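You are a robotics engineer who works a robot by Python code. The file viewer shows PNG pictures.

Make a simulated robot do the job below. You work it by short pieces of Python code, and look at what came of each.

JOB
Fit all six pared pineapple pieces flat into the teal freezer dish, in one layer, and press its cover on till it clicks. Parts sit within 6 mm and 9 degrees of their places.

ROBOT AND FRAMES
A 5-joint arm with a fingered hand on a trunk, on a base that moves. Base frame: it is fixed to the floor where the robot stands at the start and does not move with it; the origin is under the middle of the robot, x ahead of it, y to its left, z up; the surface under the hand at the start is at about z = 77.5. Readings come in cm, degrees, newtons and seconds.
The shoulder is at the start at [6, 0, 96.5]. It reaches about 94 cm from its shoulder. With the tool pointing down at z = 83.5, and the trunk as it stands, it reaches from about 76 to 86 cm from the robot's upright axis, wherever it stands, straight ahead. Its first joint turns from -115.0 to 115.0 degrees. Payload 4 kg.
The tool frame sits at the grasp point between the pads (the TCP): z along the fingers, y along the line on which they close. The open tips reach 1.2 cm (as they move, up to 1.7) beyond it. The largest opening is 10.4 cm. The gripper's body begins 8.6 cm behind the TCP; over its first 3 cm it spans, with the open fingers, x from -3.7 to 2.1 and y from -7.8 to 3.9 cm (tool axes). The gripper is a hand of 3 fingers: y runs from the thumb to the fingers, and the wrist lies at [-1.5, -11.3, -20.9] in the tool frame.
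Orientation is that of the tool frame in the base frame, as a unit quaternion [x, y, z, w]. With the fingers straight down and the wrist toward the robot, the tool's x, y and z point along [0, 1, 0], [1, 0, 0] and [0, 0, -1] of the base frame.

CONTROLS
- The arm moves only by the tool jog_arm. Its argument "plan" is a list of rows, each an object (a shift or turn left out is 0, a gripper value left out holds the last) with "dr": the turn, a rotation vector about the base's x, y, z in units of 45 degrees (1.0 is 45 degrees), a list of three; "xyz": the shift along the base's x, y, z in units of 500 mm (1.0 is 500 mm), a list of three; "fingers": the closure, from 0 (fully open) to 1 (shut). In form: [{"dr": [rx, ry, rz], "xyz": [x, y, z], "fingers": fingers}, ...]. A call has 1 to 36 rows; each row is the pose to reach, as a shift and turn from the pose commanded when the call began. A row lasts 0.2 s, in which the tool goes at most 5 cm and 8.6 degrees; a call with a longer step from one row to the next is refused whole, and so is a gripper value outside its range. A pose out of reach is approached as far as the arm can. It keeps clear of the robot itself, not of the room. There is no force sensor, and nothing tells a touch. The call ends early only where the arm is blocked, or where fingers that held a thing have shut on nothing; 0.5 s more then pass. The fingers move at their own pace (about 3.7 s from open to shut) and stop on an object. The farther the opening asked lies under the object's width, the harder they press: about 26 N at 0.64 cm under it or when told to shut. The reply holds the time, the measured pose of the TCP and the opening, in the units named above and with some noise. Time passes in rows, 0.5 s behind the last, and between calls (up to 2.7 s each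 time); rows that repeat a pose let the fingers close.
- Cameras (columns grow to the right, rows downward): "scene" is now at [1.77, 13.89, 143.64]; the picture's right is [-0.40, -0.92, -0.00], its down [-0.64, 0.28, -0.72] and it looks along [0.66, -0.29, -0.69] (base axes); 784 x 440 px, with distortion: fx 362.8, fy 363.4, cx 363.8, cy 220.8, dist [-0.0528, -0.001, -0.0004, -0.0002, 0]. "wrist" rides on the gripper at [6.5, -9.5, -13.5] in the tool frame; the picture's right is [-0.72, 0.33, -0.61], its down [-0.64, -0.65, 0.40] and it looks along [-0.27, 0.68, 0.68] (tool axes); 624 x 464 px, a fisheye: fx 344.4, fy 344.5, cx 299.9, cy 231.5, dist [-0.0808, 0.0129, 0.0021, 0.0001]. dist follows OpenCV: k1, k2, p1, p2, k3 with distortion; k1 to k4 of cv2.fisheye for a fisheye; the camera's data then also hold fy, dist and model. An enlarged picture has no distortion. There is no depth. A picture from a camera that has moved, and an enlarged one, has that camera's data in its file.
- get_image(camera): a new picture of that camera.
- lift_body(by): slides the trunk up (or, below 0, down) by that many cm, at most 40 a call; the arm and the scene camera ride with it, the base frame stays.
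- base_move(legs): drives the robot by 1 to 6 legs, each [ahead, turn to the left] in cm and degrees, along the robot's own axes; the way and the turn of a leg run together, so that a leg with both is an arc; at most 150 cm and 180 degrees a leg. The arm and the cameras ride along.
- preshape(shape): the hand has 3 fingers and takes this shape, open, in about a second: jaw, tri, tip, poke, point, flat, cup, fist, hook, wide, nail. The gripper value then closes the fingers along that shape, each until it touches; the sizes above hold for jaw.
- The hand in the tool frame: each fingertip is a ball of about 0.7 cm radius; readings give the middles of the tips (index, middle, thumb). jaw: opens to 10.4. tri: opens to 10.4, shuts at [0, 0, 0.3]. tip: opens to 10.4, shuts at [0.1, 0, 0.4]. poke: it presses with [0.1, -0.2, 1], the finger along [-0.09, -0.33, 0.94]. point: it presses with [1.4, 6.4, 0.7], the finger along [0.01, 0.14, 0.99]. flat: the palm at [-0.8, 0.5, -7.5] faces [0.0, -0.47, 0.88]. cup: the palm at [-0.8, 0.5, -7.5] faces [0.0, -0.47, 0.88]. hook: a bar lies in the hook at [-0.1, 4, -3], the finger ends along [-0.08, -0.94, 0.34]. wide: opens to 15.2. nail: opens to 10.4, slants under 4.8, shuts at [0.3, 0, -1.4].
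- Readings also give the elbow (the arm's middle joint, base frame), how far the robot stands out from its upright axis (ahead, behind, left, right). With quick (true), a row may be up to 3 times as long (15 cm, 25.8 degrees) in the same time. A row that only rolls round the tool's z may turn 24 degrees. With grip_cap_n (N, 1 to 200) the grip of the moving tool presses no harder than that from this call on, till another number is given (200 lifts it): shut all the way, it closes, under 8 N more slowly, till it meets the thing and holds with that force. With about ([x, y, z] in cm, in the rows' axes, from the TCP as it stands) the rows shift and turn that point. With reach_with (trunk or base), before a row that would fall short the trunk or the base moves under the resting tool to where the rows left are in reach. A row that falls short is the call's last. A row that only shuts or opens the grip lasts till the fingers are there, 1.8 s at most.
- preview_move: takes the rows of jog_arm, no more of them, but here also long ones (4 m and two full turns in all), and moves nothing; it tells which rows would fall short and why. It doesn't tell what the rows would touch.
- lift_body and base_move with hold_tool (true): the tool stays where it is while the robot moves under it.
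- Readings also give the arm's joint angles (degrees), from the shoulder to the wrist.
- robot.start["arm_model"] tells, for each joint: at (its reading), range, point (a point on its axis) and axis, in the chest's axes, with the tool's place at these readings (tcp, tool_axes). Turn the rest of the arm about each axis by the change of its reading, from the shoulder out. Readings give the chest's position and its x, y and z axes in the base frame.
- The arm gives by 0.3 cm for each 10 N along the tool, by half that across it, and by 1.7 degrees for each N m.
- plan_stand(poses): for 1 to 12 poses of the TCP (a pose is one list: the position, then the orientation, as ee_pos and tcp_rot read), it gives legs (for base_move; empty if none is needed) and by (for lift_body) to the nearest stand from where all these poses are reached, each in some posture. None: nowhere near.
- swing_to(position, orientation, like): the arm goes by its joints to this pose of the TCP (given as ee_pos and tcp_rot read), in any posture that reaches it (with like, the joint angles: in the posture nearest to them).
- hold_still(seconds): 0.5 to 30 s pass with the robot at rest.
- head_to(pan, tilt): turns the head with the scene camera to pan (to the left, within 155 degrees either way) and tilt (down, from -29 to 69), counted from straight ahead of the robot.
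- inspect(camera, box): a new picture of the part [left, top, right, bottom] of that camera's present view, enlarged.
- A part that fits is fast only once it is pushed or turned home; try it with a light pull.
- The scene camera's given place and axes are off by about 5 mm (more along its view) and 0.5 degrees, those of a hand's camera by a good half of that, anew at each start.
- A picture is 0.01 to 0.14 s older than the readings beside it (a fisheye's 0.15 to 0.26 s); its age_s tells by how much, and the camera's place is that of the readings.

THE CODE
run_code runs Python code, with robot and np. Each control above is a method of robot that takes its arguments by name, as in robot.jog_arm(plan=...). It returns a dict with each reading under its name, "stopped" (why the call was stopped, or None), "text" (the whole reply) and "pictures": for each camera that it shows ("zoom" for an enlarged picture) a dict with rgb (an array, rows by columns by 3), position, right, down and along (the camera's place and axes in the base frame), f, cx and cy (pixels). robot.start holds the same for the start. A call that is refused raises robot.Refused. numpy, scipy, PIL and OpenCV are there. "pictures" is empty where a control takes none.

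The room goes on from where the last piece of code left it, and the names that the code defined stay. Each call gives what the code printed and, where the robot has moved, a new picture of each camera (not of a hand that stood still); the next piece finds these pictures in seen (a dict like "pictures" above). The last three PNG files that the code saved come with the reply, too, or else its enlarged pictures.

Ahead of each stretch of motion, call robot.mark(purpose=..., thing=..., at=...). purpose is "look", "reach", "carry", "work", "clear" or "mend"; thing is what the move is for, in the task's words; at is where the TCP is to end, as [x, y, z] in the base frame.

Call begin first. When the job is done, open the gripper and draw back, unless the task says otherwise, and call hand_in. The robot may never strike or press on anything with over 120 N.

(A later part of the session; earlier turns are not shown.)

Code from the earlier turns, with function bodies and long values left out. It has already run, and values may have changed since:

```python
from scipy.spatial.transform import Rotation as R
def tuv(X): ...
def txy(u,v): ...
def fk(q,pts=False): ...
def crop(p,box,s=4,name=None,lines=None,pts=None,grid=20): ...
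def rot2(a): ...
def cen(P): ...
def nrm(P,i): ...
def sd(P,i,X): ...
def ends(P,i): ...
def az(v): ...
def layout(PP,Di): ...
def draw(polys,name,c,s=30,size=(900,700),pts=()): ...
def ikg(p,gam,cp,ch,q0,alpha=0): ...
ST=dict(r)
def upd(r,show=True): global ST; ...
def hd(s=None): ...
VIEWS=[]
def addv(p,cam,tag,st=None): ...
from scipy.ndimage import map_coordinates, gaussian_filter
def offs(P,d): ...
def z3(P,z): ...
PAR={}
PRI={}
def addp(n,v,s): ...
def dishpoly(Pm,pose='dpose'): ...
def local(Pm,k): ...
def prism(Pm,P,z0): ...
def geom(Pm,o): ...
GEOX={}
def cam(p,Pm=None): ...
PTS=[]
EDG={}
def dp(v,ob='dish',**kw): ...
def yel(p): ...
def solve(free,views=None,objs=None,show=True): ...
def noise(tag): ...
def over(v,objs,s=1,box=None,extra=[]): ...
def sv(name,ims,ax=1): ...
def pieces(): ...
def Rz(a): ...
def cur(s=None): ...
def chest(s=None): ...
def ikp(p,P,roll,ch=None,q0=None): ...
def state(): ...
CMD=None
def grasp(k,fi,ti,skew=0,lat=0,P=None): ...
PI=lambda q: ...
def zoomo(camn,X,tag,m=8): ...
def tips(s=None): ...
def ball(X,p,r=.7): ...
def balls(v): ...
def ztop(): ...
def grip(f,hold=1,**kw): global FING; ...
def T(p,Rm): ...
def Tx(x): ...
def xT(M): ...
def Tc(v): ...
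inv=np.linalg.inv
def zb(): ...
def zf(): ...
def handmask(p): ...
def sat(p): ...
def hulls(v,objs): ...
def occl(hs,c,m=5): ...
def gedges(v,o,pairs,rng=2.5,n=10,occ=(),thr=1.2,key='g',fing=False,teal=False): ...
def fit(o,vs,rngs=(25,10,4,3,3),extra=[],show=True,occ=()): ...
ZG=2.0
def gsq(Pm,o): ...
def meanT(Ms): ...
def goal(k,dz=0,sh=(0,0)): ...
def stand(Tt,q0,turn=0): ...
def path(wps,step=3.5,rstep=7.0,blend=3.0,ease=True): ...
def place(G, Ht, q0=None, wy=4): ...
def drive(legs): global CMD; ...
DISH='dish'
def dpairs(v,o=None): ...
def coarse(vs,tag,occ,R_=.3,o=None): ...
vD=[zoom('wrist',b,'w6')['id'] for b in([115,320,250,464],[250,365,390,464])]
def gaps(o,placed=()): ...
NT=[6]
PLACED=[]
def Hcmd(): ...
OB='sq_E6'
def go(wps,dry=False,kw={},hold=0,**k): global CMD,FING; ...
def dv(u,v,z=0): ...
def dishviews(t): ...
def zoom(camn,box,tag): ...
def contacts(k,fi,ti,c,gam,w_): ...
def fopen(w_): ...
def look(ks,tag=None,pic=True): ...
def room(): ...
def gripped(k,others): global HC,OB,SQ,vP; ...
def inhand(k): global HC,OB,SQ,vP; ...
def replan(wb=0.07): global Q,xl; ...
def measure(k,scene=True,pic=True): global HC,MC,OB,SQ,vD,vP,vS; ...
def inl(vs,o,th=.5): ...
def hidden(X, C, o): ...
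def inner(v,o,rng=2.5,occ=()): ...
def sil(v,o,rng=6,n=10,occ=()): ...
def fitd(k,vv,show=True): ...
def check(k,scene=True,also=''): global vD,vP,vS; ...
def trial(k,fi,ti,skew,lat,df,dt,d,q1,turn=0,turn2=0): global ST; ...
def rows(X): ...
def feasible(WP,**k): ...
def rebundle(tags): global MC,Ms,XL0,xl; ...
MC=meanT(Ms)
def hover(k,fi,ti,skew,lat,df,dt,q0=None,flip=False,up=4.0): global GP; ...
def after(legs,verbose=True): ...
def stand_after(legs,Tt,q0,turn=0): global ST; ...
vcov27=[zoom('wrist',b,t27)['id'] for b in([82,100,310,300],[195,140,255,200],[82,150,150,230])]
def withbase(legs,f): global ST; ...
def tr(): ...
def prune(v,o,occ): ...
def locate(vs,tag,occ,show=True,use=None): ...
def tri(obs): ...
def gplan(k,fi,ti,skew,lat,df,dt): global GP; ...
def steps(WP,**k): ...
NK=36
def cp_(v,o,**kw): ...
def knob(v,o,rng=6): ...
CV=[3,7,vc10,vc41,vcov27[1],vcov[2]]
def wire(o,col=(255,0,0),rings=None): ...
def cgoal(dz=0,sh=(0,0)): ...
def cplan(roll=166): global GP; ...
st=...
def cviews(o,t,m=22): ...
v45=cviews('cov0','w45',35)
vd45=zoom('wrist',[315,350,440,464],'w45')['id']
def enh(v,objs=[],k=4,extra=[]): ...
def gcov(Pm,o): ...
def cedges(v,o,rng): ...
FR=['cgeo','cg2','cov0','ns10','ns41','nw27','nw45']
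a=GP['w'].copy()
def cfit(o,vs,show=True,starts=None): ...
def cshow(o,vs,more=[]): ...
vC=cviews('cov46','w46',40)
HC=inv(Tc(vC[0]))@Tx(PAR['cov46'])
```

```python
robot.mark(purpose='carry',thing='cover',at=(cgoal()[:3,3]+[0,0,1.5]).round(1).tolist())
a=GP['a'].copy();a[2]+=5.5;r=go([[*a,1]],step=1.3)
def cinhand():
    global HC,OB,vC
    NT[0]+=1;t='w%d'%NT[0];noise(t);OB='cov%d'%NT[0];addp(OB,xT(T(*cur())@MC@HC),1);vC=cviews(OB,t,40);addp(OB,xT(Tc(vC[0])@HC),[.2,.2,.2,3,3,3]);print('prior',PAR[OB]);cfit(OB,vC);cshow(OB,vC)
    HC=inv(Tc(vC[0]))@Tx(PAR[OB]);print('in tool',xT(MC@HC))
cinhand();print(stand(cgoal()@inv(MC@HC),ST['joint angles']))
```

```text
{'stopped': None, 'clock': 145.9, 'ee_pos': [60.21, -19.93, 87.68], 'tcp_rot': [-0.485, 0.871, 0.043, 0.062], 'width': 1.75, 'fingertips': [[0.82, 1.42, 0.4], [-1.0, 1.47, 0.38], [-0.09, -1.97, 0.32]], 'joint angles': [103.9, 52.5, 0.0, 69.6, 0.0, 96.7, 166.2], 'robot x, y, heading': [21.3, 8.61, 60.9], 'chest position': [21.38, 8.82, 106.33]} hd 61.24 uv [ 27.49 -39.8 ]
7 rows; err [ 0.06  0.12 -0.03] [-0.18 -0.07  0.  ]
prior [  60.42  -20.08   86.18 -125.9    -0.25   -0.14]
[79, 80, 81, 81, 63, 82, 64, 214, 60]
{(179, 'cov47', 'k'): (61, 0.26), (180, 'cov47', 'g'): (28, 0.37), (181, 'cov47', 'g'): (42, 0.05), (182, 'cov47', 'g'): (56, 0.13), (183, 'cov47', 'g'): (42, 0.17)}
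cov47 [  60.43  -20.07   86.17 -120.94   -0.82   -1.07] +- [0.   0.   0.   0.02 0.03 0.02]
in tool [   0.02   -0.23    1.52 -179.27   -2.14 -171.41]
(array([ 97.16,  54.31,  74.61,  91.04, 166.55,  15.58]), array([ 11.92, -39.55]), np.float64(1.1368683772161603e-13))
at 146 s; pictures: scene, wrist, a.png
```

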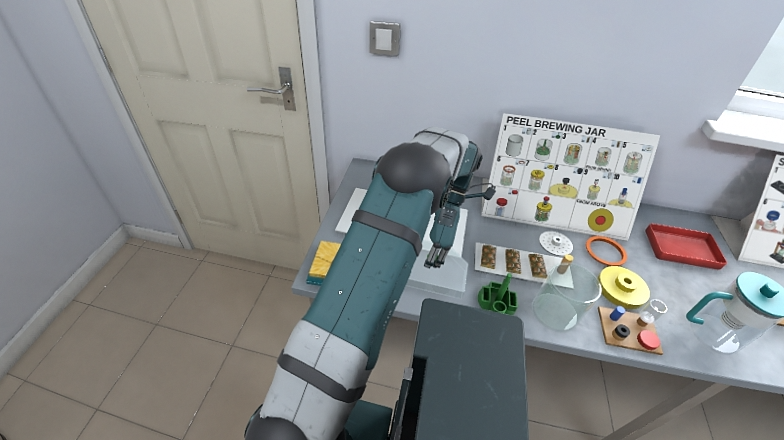

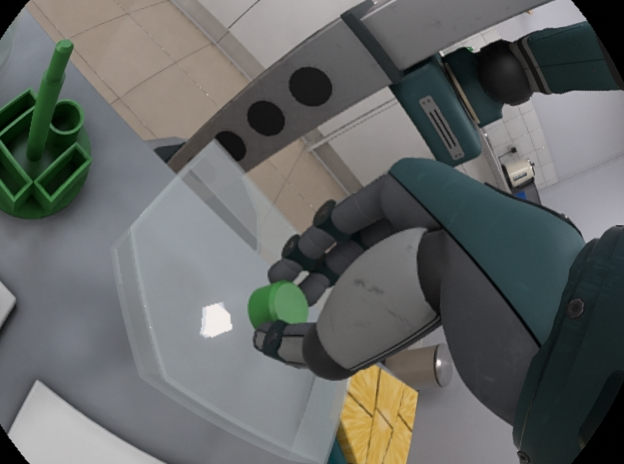

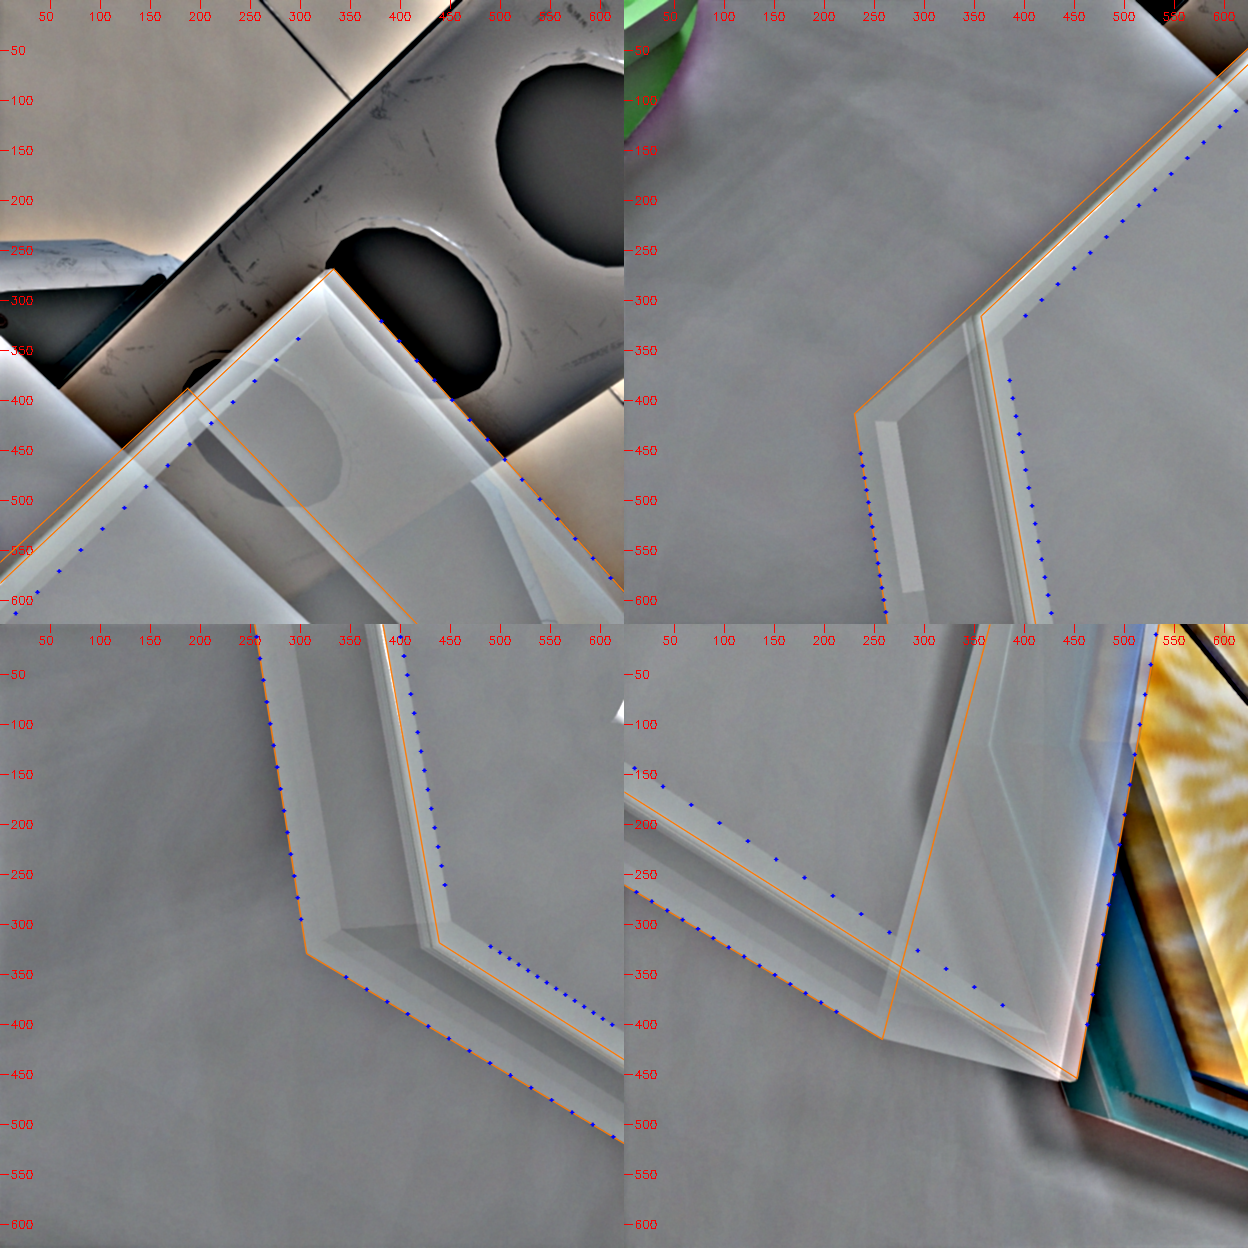

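```python
drive([[15.5,0]])
YS=[(y,0,0) for y in(0,1.5,-1.5,3,-3,5,-5,7,-7)]+[(0,1.5,0),(0,-1.5,0),(0,0,1.5),(0,0,-1.5)]
cfit.__defaults__=(True,YS)
cinhand();print(stand(cgoal()@inv(MC@HC),ST['joint angles']))
def cplace(G,Ht,wy=1.5):
    global ZG
    z=ZG;ZG=3.1/.6
    try: return place(G,Ht,wy=wy)
    finally: ZG=z
w=cplace(cgoal(3.4),MC@HC)
r=go([[w[0],w[1],87.6,w[3],w[4],1],[*w,1]],step=2.5,hold=1)
```

```text
{'stopped': None, 'clock': 147.6, 'ee_pos': [67.79, -6.31, 87.84], 'tcp_rot': [-0.486, 0.871, 0.043, 0.062], 'width': 1.73, 'fingertips': [[0.82, 1.42, 0.4], [-0.97, 1.36, 0.45], [0.1, -2.02, 0.28]], 'joint angles': [103.9, 52.5, 0.0, 69.6, 0.0, 96.7, 166.2], 'robot x, y, heading': [28.8, 22.18, 61.1], 'chest position': [28.85, 22.49, 106.47]} hd 61.32 uv [ 11.92 -39.58]
prior [  67.92   -6.27   86.21 -120.86   -0.75   -0.99]
[68, 61, 204, 54, 204, 51, 204, 78, 204, 64, 99, 206, 49]
{(184, 'cov48', 'k'): (60, 0.5), (185, 'cov48', 'g'): (28, 0.44), (186, 'cov48', 'g'): (42, 0.14), (187, 'cov48', 'g'): (56, 0.09), (188, 'cov48', 'g'): (42, 0.07)}
cov48 [  67.87   -6.36   86.2  -124.62   -0.56   -0.16] +- [0.   0.   0.   0.02 0.03 0.02]
in tool [   0.13   -0.23    1.52  176.97   -1.34 -171.13]
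(array([ 94.  ,  53.39,  76.37,  89.45, 165.88,  -2.65]), array([ 14.57, -39.62]), np.float64(7.44648787076585e-12))
place q [ 97.68  50.37  75.81  92.95 162.39] rot left [ 1.76 -1.33 -0.98] pos left [0. 0. 0.]
{'stopped': None, 'clock': 149.2, 'ee_pos': [69.58, -0.52, 86.46], 'tcp_rot': [-0.552, 0.828, 0.058, 0.074], 'width': 1.76, 'fingertips': [[0.68, 1.37, 0.36], [-1.15, 1.37, 0.27], [0.17, -1.94, 0.31]], 'joint angles': [97.6, 50.1, 0.0, 76.4, 0.0, 92.5, 162.7], 'robot x, y, heading': [28.8, 22.17, 61.1], 'chest position': [28.83, 22.46, 106.47]} hd 61.32 uv [ 11.95 -39.59]
7 rows; err [-0.14  0.16 -0.21] [-0.2   0.14 -0.16]
at 149 s; pictures: scene, wrist, a.png
```

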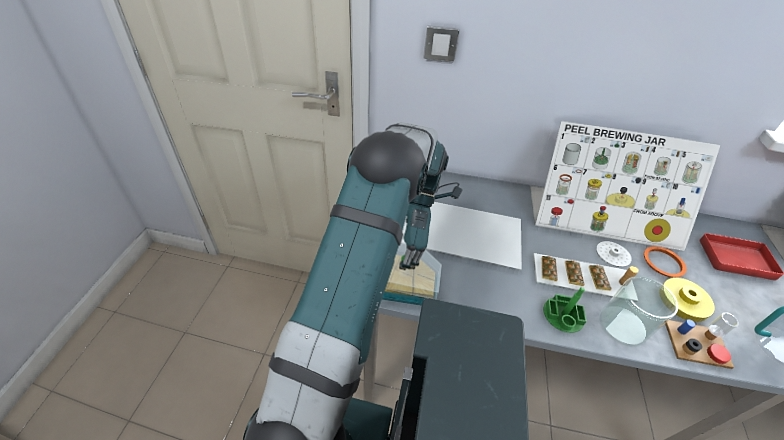

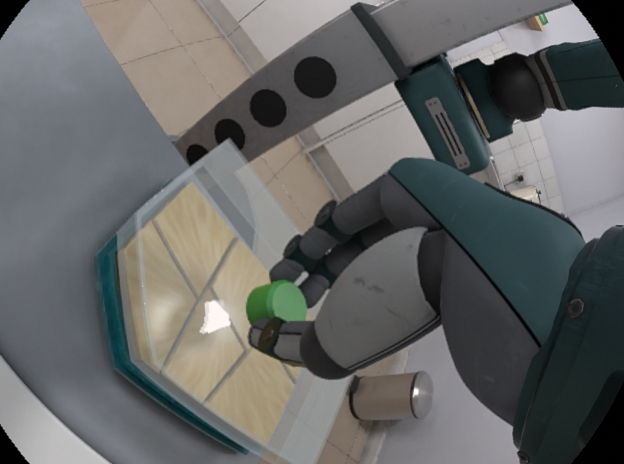

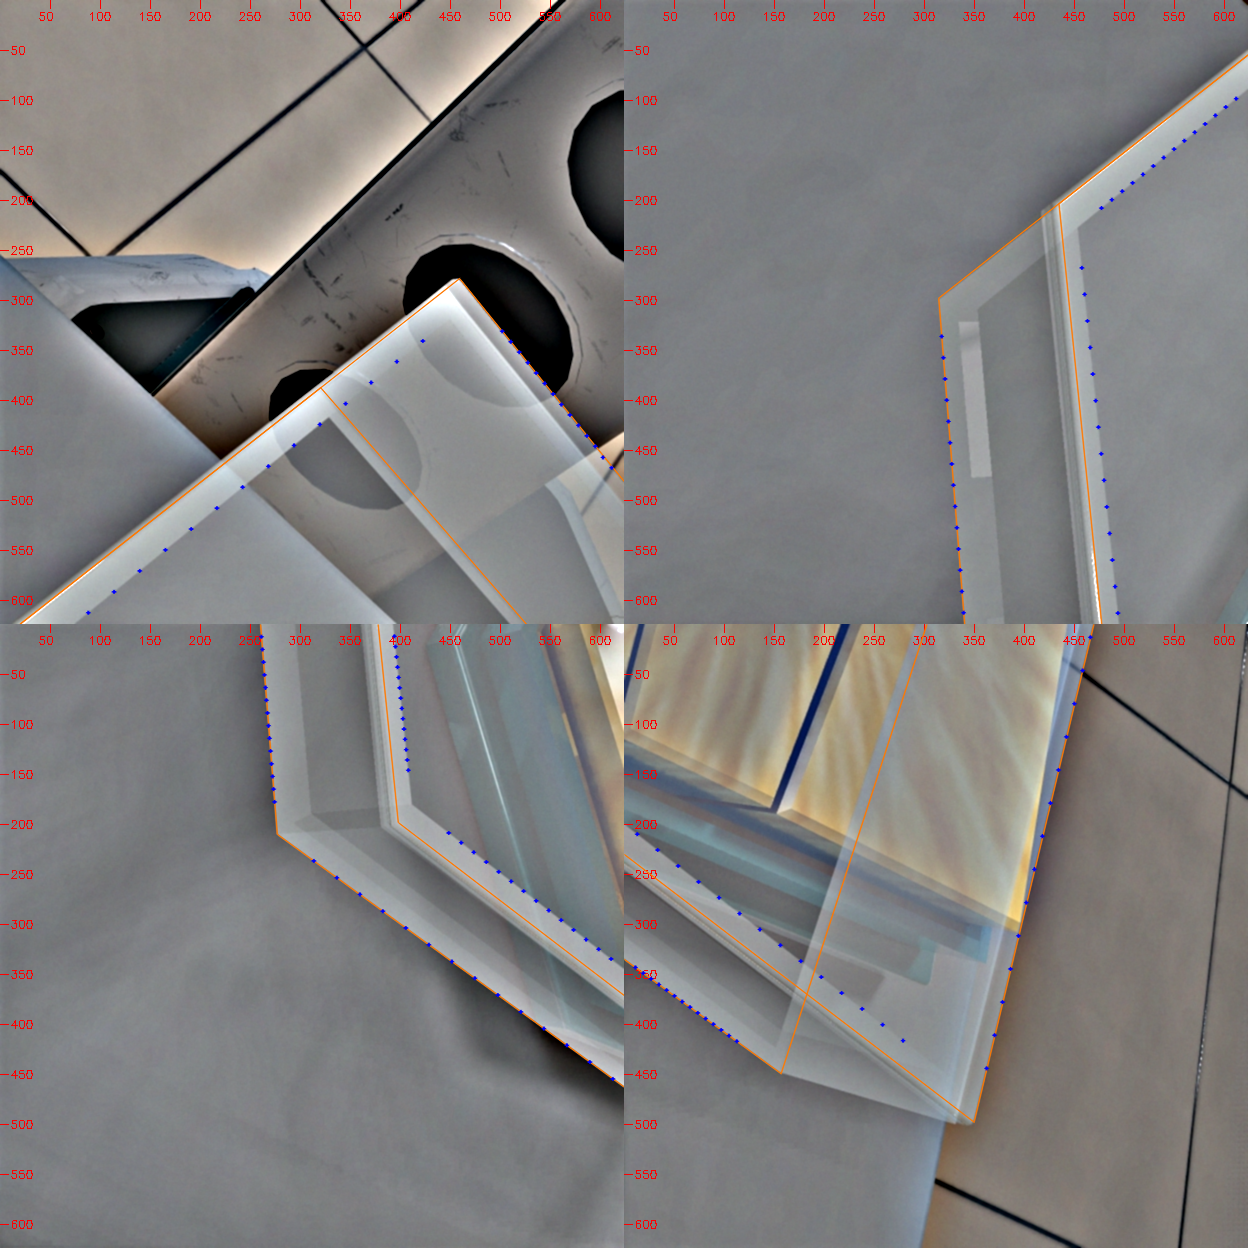

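```python
def cgaps(o):
    G=geom(PAR,o);x=PAR[o];co,h,ci,kx,ky=PAR['cgeo'][:5];W,L,a_,b=PAR['dsz'];D=np.array([[0,0],[W,0],[W,a_],[b,L],[0,L]])-[kx,ky]
    B=R.from_euler('zxy',x[3:6],degrees=True).apply(z3(offs(D,ci),-h))+x[:3];O=geom(PAR,DISH)[:5]
    print('skirt gaps',[sd(O,i,ends(B,i)).round(2).tolist() for i in range(5)],'\nskirt over flange',B[:,2]-PAR['zt'][0]-PAR['dpr'][5],'(rim 1.48)  off goal',x-xT(cgoal()),'uv',rot2(-PAR['dpose'][2])@(x[:2]-cgoal()[:2,3]))
def fyaw(): t=np.array(ST['fingertips']);return 175.8+((t[0,0]+t[1,0])/2-t[2,0]+.245)*20
def cmeasure(starts=None):
    global HC,OB,vC,vD
    NT[0]+=1;t='w%d'%NT[0];noise(t);OB='cov%d'%NT[0]
    H0=HC@T([0,0,0],Rz(fyaw()-xT(MC@HC)[3]%360)) if starts is None else HC
    addp(OB,xT(T(*cur())@MC@H0),1);vC=cviews(OB,t,40);vD=dishviews(t[1:]);locate(vD,t,[m+'d' for m in PLACED])
    addp(OB,xT(Tc(vC[0])@H0),[.2,.2,.2,3,3,3]);cfit(OB,vC,starts=starts or YS)
    HC=inv(Tc(vC[0]))@Tx(PAR[OB]);print('in tool',xT(MC@HC),'by fingers',fyaw(),'tool by camera - reading',(Tc(vC[0])@inv(MC))[:3,3]-cur()[0]);cgaps(OB)
    cshow(OB,vC);sv('b.png',[over(v,[DISH]+[m+'d' for m in PLACED]) for v in vD])
cmeasure();print(stand(cgoal()@inv(Hcmd()),ST['joint angles']))
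```

```text
inliers [442, 444, 444, 85] nw49 [-0.05  0.06 -0.02 -0.04 -0.06  0.02]
[175, 175, 46, 175, 62, 72, 61, 47, 42, 175, 175, 65, 175]
{(189, 'cov49', 'k'): (57, 0.5), (191, 'cov49', 'g'): (42, 0.12), (192, 'cov49', 'g'): (34, 0.09), (193, 'cov49', 'g'): (41, 0.26), (190, 'cov49', 'g'): (28, 0.22)}
cov49 [  69.87   -0.58   84.99 -117.58    1.81   -0.66] +- [0.   0.   0.   0.02 0.03 0.03]
in tool [   0.12   -0.24    1.51  174.91   -0.66 -171.15] by fingers 172.60000000000002 tool by camera - reading [ 0.03 -0.13  0.04]
skirt gaps [[-0.21, 0.66], [-0.23, 0.19], [-0.29, 0.06], [-0.25, 0.35], [-0.29, 0.36]] 
skirt over flange [3.52 2.99 2.96 3.1  3.47] (rim 1.48)  off goal [-0.19 -0.06  3.23 -3.1   1.81 -0.66] uv [ 0.14 -0.14]
(array([ 92.28,  52.76,  77.07,  88.8 , 165.35,  -4.03]), array([ 15.98, -39.64]), np.float64(1.7208456881689926e-14))
at 149 s; pictures: a.png, b.png
```

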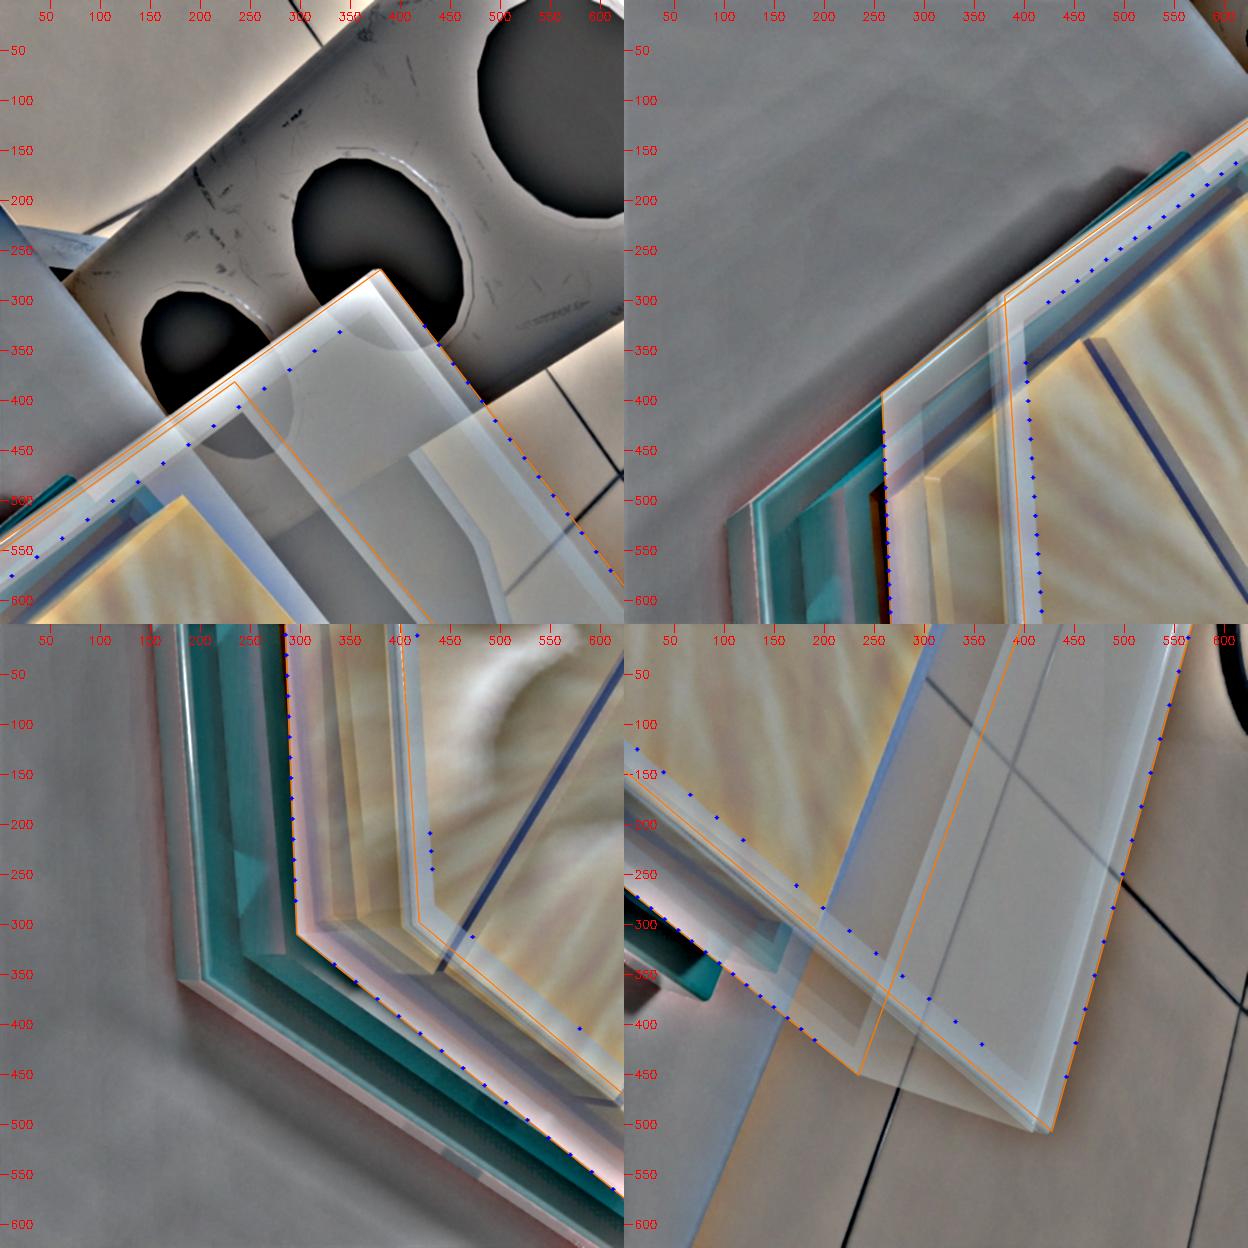

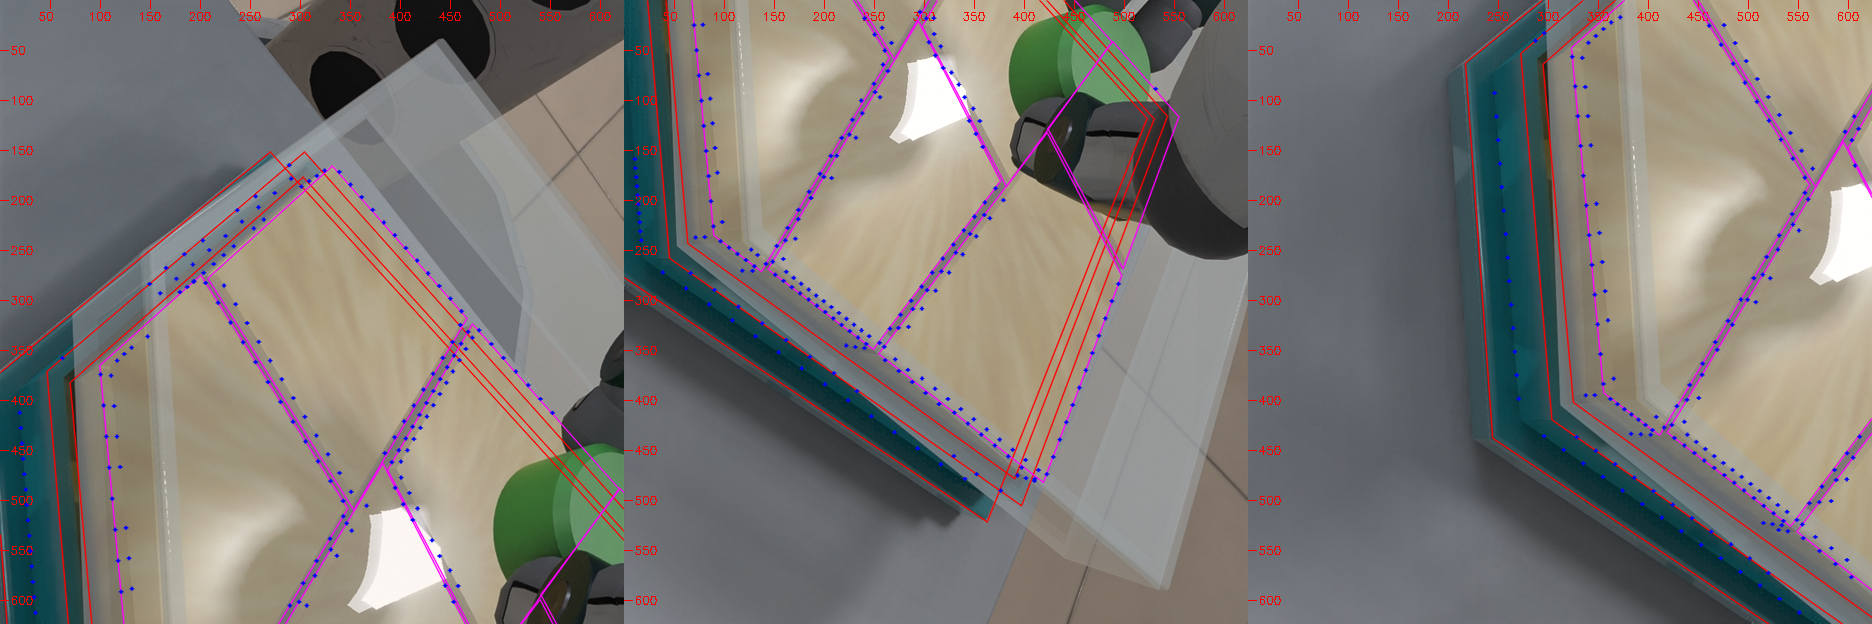

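```python
r=upd(robot.base_move(legs=[[-3.4,0]],hold_tool=True));CMD=None
if r['stopped']: print(r['text'])
cmeasure(YS);print(stand(cgoal()@inv(Hcmd()),ST['joint angles']))
```

```text
{'stopped': None, 'clock': 150.1, 'ee_pos': [69.7, -0.79, 86.58], 'tcp_rot': [-0.558, 0.825, 0.058, 0.074], 'width': 1.75, 'fingertips': [[0.68, 1.37, 0.36], [-1.15, 1.37, 0.27], [0.17, -1.94, 0.31]], 'joint angles': [96.8, 50.0, 0.0, 76.5, 0.0, 92.5, 162.9], 'robot x, y, heading': [28.3, 21.41, 61.4], 'chest position': [28.51, 21.74, 106.41]} hd 61.32 uv [ 12.74 -39.53]
inliers [283, 291, 291, 291] nw50 [-0.01 -0.15 -0.04  0.13 -0.05 -0.1 ]
[183, 183, 183, 58, 59, 60, 65, 59, 54, 183, 182, 183, 183]
{(197, 'cov50', 'k'): (58, 0.5), (199, 'cov50', 'g'): (42, 0.13), (200, 'cov50', 'g'): (34, 0.22), (201, 'cov50', 'g'): (41, 0.18), (198, 'cov50', 'g'): (28, 0.21)}
cov50 [  69.8    -0.76   84.97 -116.57    1.77   -0.66] +- [0.   0.   0.   0.02 0.03 0.03]
in tool [   0.1    -0.23    1.51  175.32   -0.68 -171.19] by fingers 172.60000000000002 tool by camera - reading [-0.17 -0.06 -0.1 ]
skirt gaps [[-0.08, 0.51], [0.08, 0.36], [-0.06, 0.18], [-0.18, 0.23], [-0.37, 0.06]] 
skirt over flange [3.5  2.97 2.95 3.09 3.46] (rim 1.48)  off goal [-0.26 -0.24  3.21 -2.09  1.77 -0.66] uv [ 0.33 -0.13]
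(array([ 92.44,  52.68,  77.26,  88.66, 165.68,  -3.02]), array([ 15.76, -39.58]), np.float64(2.842170943040401e-14))
at 150 s; pictures: scene, wrist, a.png, b.png
```

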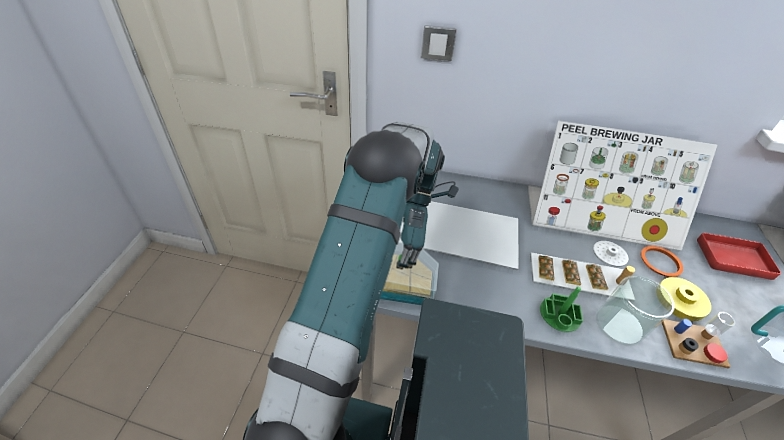

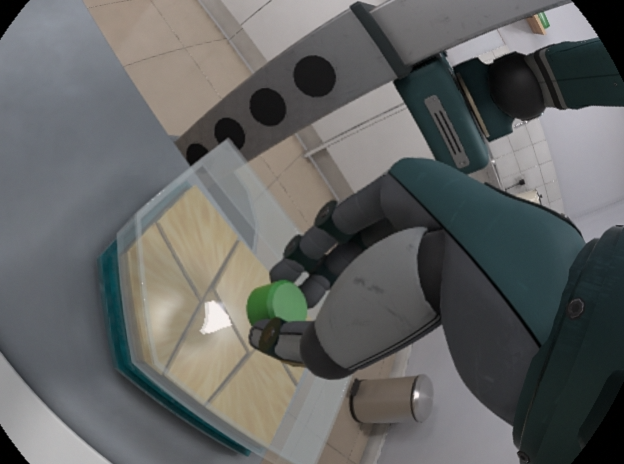

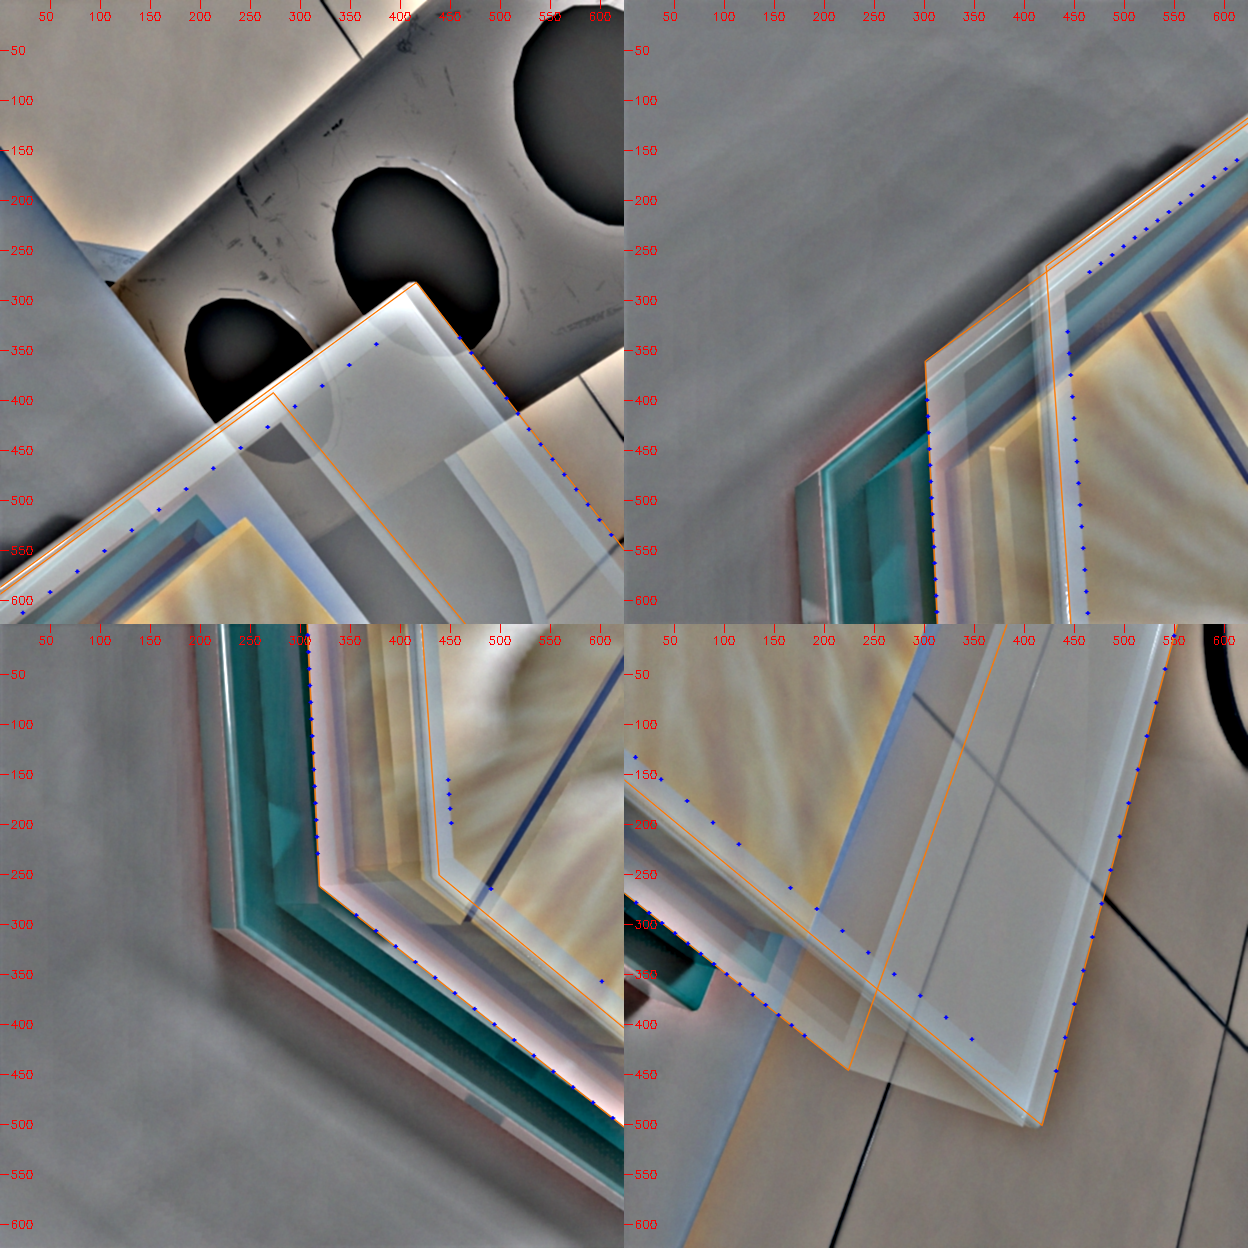

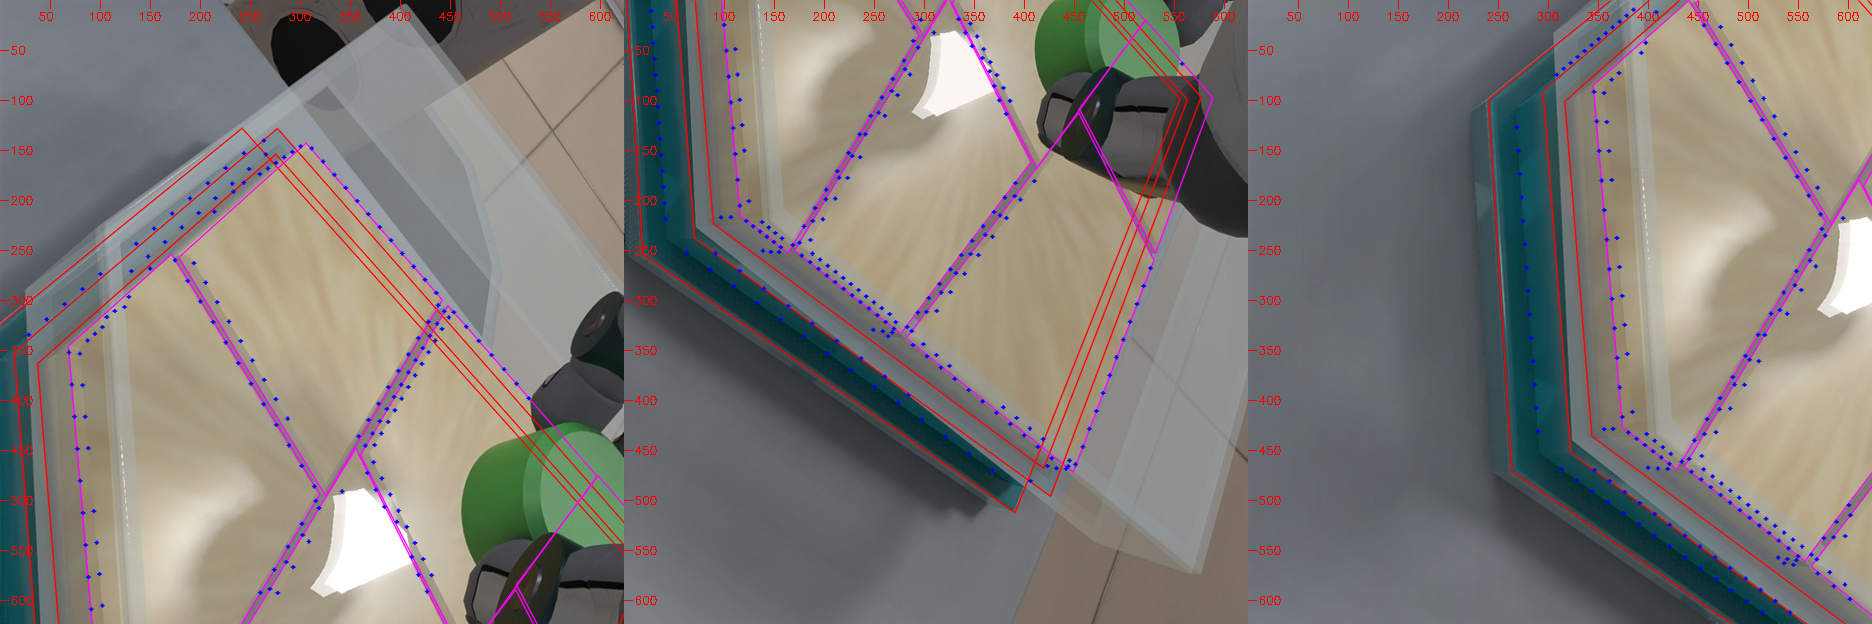

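```python
drive([[-2.9,0]]);cmeasure(YS);print(stand(cgoal()@inv(Hcmd()),ST['joint angles']));w=cplace(cgoal(1.9),Hcmd(),3)
```

```text
{'stopped': None, 'clock': 150.9, 'ee_pos': [68.31, -3.2, 86.53], 'tcp_rot': [-0.557, 0.825, 0.057, 0.073], 'width': 1.75, 'fingertips': [[0.68, 1.37, 0.36], [-1.15, 1.37, 0.27], [0.1, -1.98, 0.27]], 'joint angles': [96.8, 50.0, 0.0, 76.5, 0.0, 92.5, 162.9], 'robot x, y, heading': [26.8, 19.12, 61.3], 'chest position': [27.09, 19.16, 106.38]} hd 61.33 uv [ 15.68 -39.58]
inliers [161, 138, 362, 132] nw51 [-0.3  -0.38 -0.04  0.15 -0.02  0.  ]
[203, 203, 92, 203, 72, 71, 60, 70, 68, 203, 72, 203, 203]
{(205, 'cov51', 'k'): (64, 0.25), (206, 'cov51', 'g'): (28, 0.27), (207, 'cov51', 'g'): (42, 0.15), (208, 'cov51', 'g'): (48, 0.24), (209, 'cov51', 'g'): (35, 0.1)}
cov51 [  68.28   -3.55   85.01 -115.2     1.85   -0.93] +- [0.   0.   0.   0.02 0.03 0.03]
in tool [   0.06   -0.23    1.51  176.69   -0.93 -171.31] by fingers 174.0 tool by camera - reading [-0.31 -0.49 -0.02]
skirt gaps [[0.34, 0.54], [3.38, 3.48], [2.0, 2.08], [-0.32, -0.18], [-3.39, -3.24]] 
skirt over flange [3.54 2.96 2.97 3.15 3.55] (rim 1.48)  off goal [-1.78 -3.03  3.26 -0.73  1.85 -0.93] uv [ 3.5  -0.36]
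(array([ 93.47,  52.87,  77.09,  88.76, 166.26,   1.2 ]), array([ 14.48, -39.56]), np.float64(9.542787893224158e-09))
place q [ 91.72  50.85  77.45  90.38 168.32] rot left [-1.12  0.64  0.14] pos left [-0. -0. -0.]
at 151 s; pictures: scene, wrist, a.png, b.png
```

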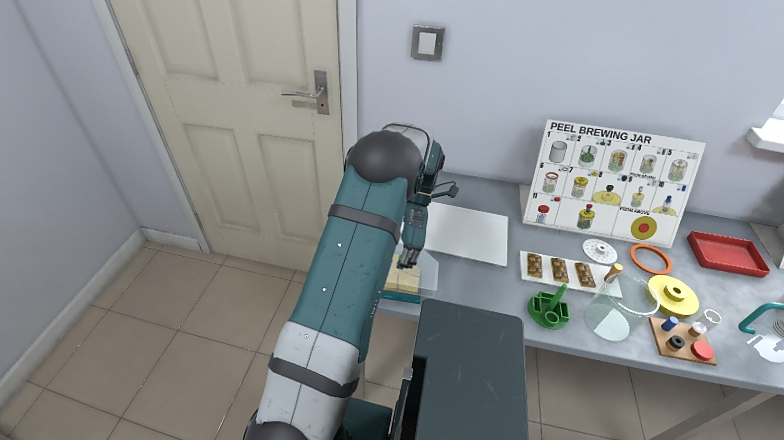

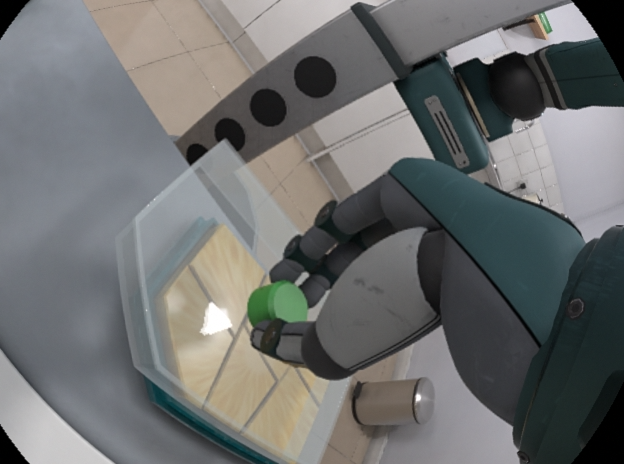

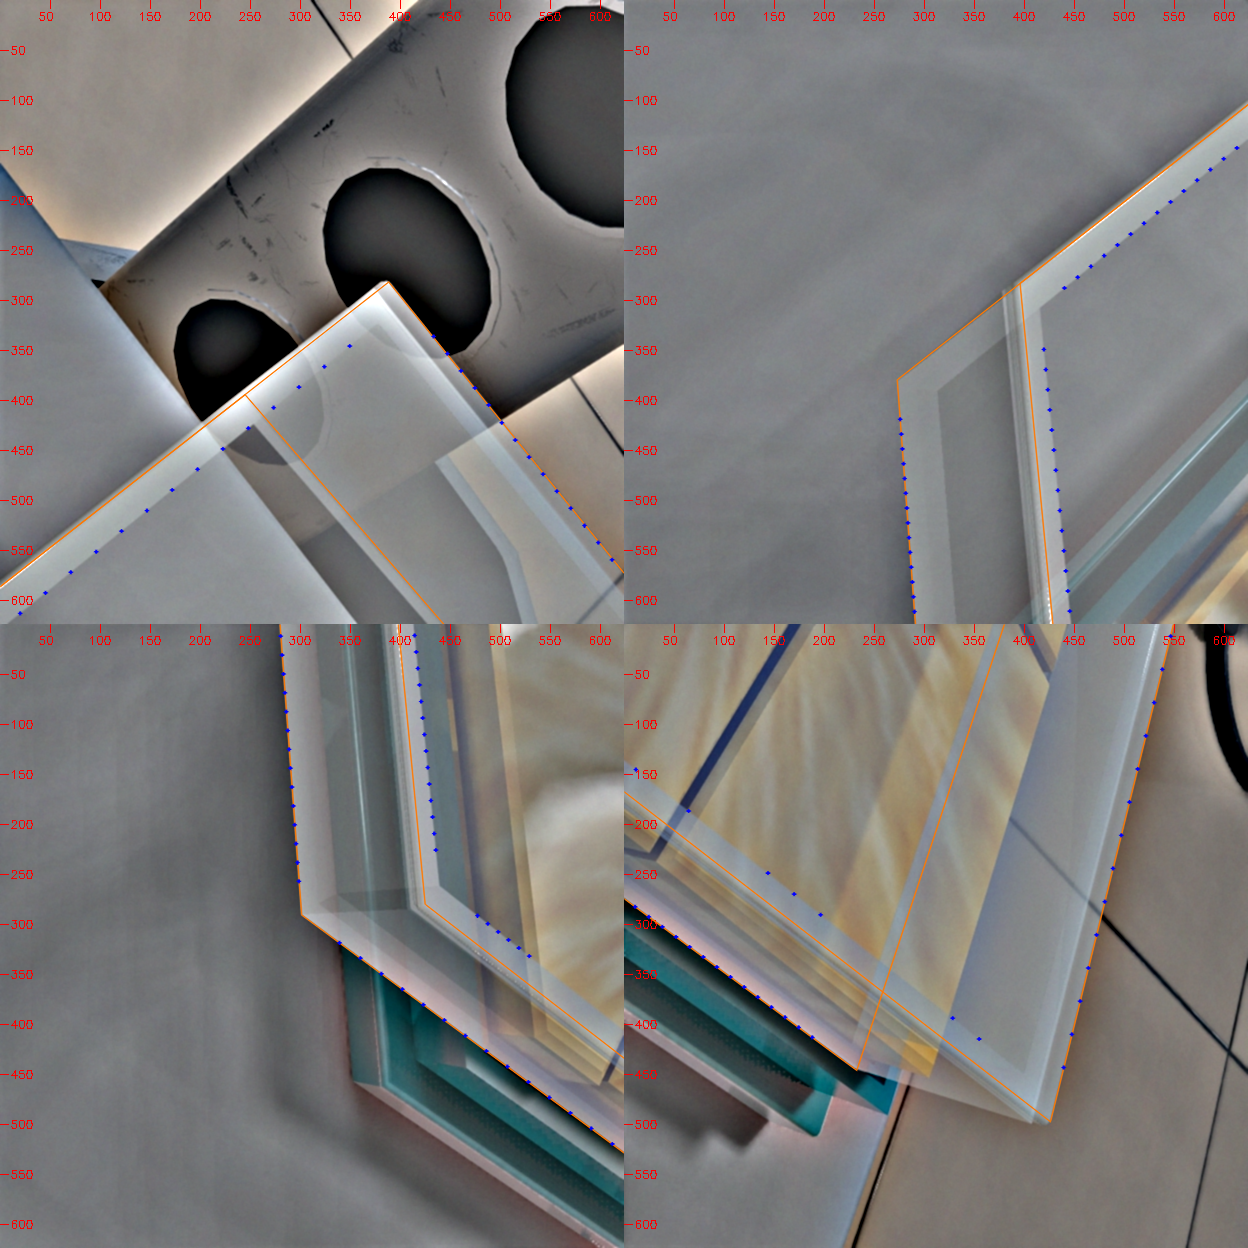

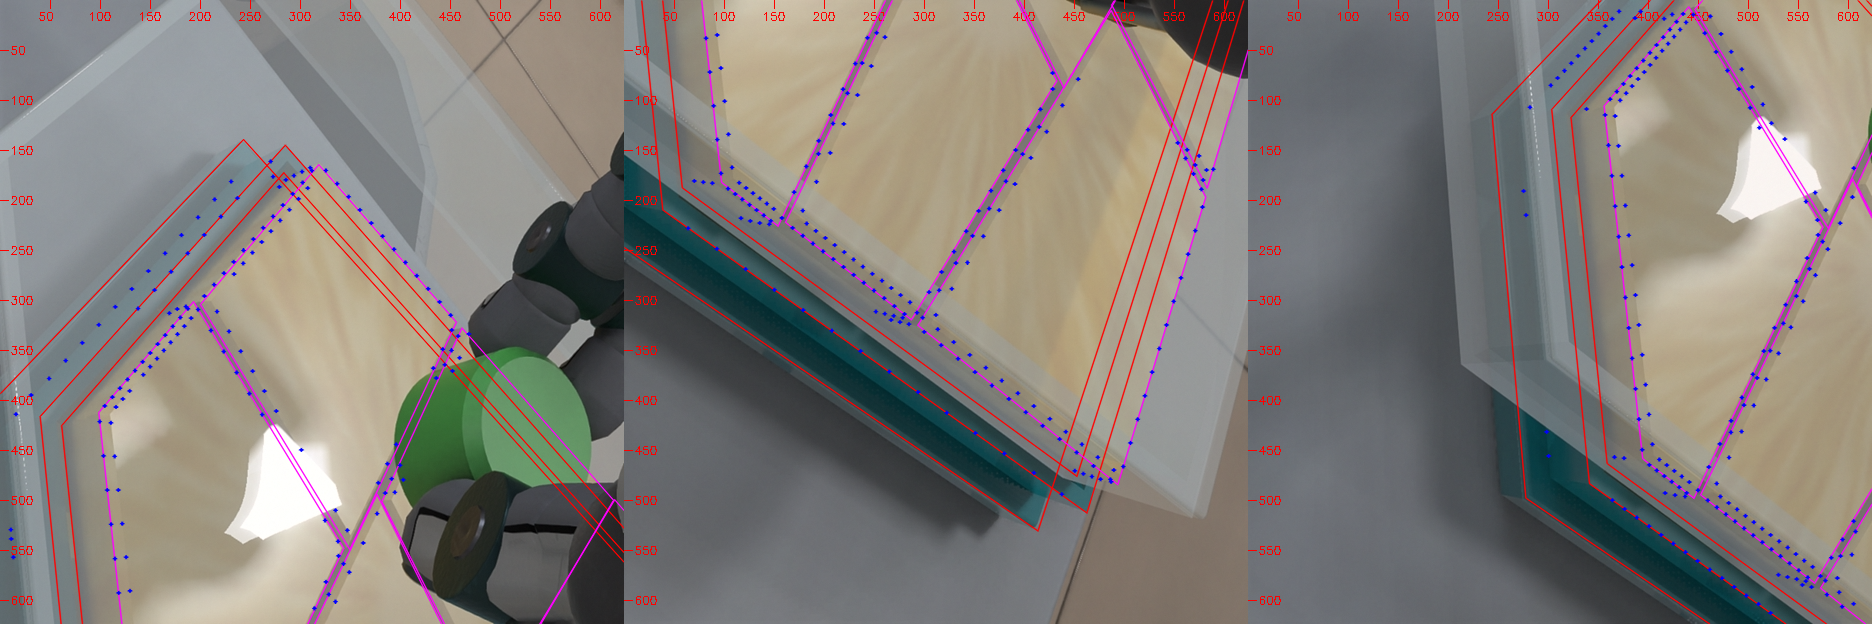

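```python
w=cplace(cgoal(3.05),MC@HC,3);w[:2]+=[.08,.12]
r=go([[*w,1]],step=1.2,hold=1);cmeasure(YS)
```

```text
place q [ 92.55  49.76  77.39  91.63 167.29] rot left [-0.67  0.4   0.09] pos left [-0. -0. -0.]
{'stopped': None, 'clock': 152.4, 'ee_pos': [69.96, -0.64, 86.27], 'tcp_rot': [-0.565, 0.822, 0.047, 0.052], 'width': 1.75, 'fingertips': [[0.68, 1.37, 0.36], [-1.15, 1.37, 0.27], [0.1, -1.98, 0.27]], 'joint angles': [92.6, 49.7, 0.0, 77.5, 0.0, 91.5, 167.1], 'robot x, y, heading': [26.81, 19.12, 61.3], 'chest position': [27.01, 19.13, 106.38]} hd 61.32 uv [ 15.75 -39.64]
7 rows; err [ 0.05 -0.21 -0.05] [ 0.05 -0.02 -0.  ]
inliers [208, 456, 196, 162] nw52 [-0.13  0.06  0.03  0.   -0.05  0.01]
[183, 183, 183, 182, 183, 63, 58, 63, 62, 183, 183, 183, 183]
{(213, 'cov52', 'k'): (59, 0.25), (215, 'cov52', 'g'): (42, 0.1), (216, 'cov52', 'g'): (36, 0.18), (217, 'cov52', 'g'): (40, 0.2), (214, 'cov52', 'g'): (28, 0.23)}
cov52 [  69.98   -0.56   84.76 -114.16   -0.56    0.24] +- [0.   0.   0.   0.02 0.03 0.03]
in tool [   0.05   -0.23    1.51  176.8    -0.95 -171.41] by fingers 174.0 tool by camera - reading [-0.23  0.   -0.  ]
skirt gaps [[0.18, 0.09], [0.21, 0.17], [0.14, 0.1], [0.05, -0.02], [0.01, -0.06]] 
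skirt over flange [2.92 3.09 3.09 3.04 2.92] (rim 1.48)  off goal [-0.08 -0.04  3.01  0.32 -0.56  0.24] uv [ 0.07 -0.05]
at 152 s; pictures: scene, wrist, a.png, b.png
```

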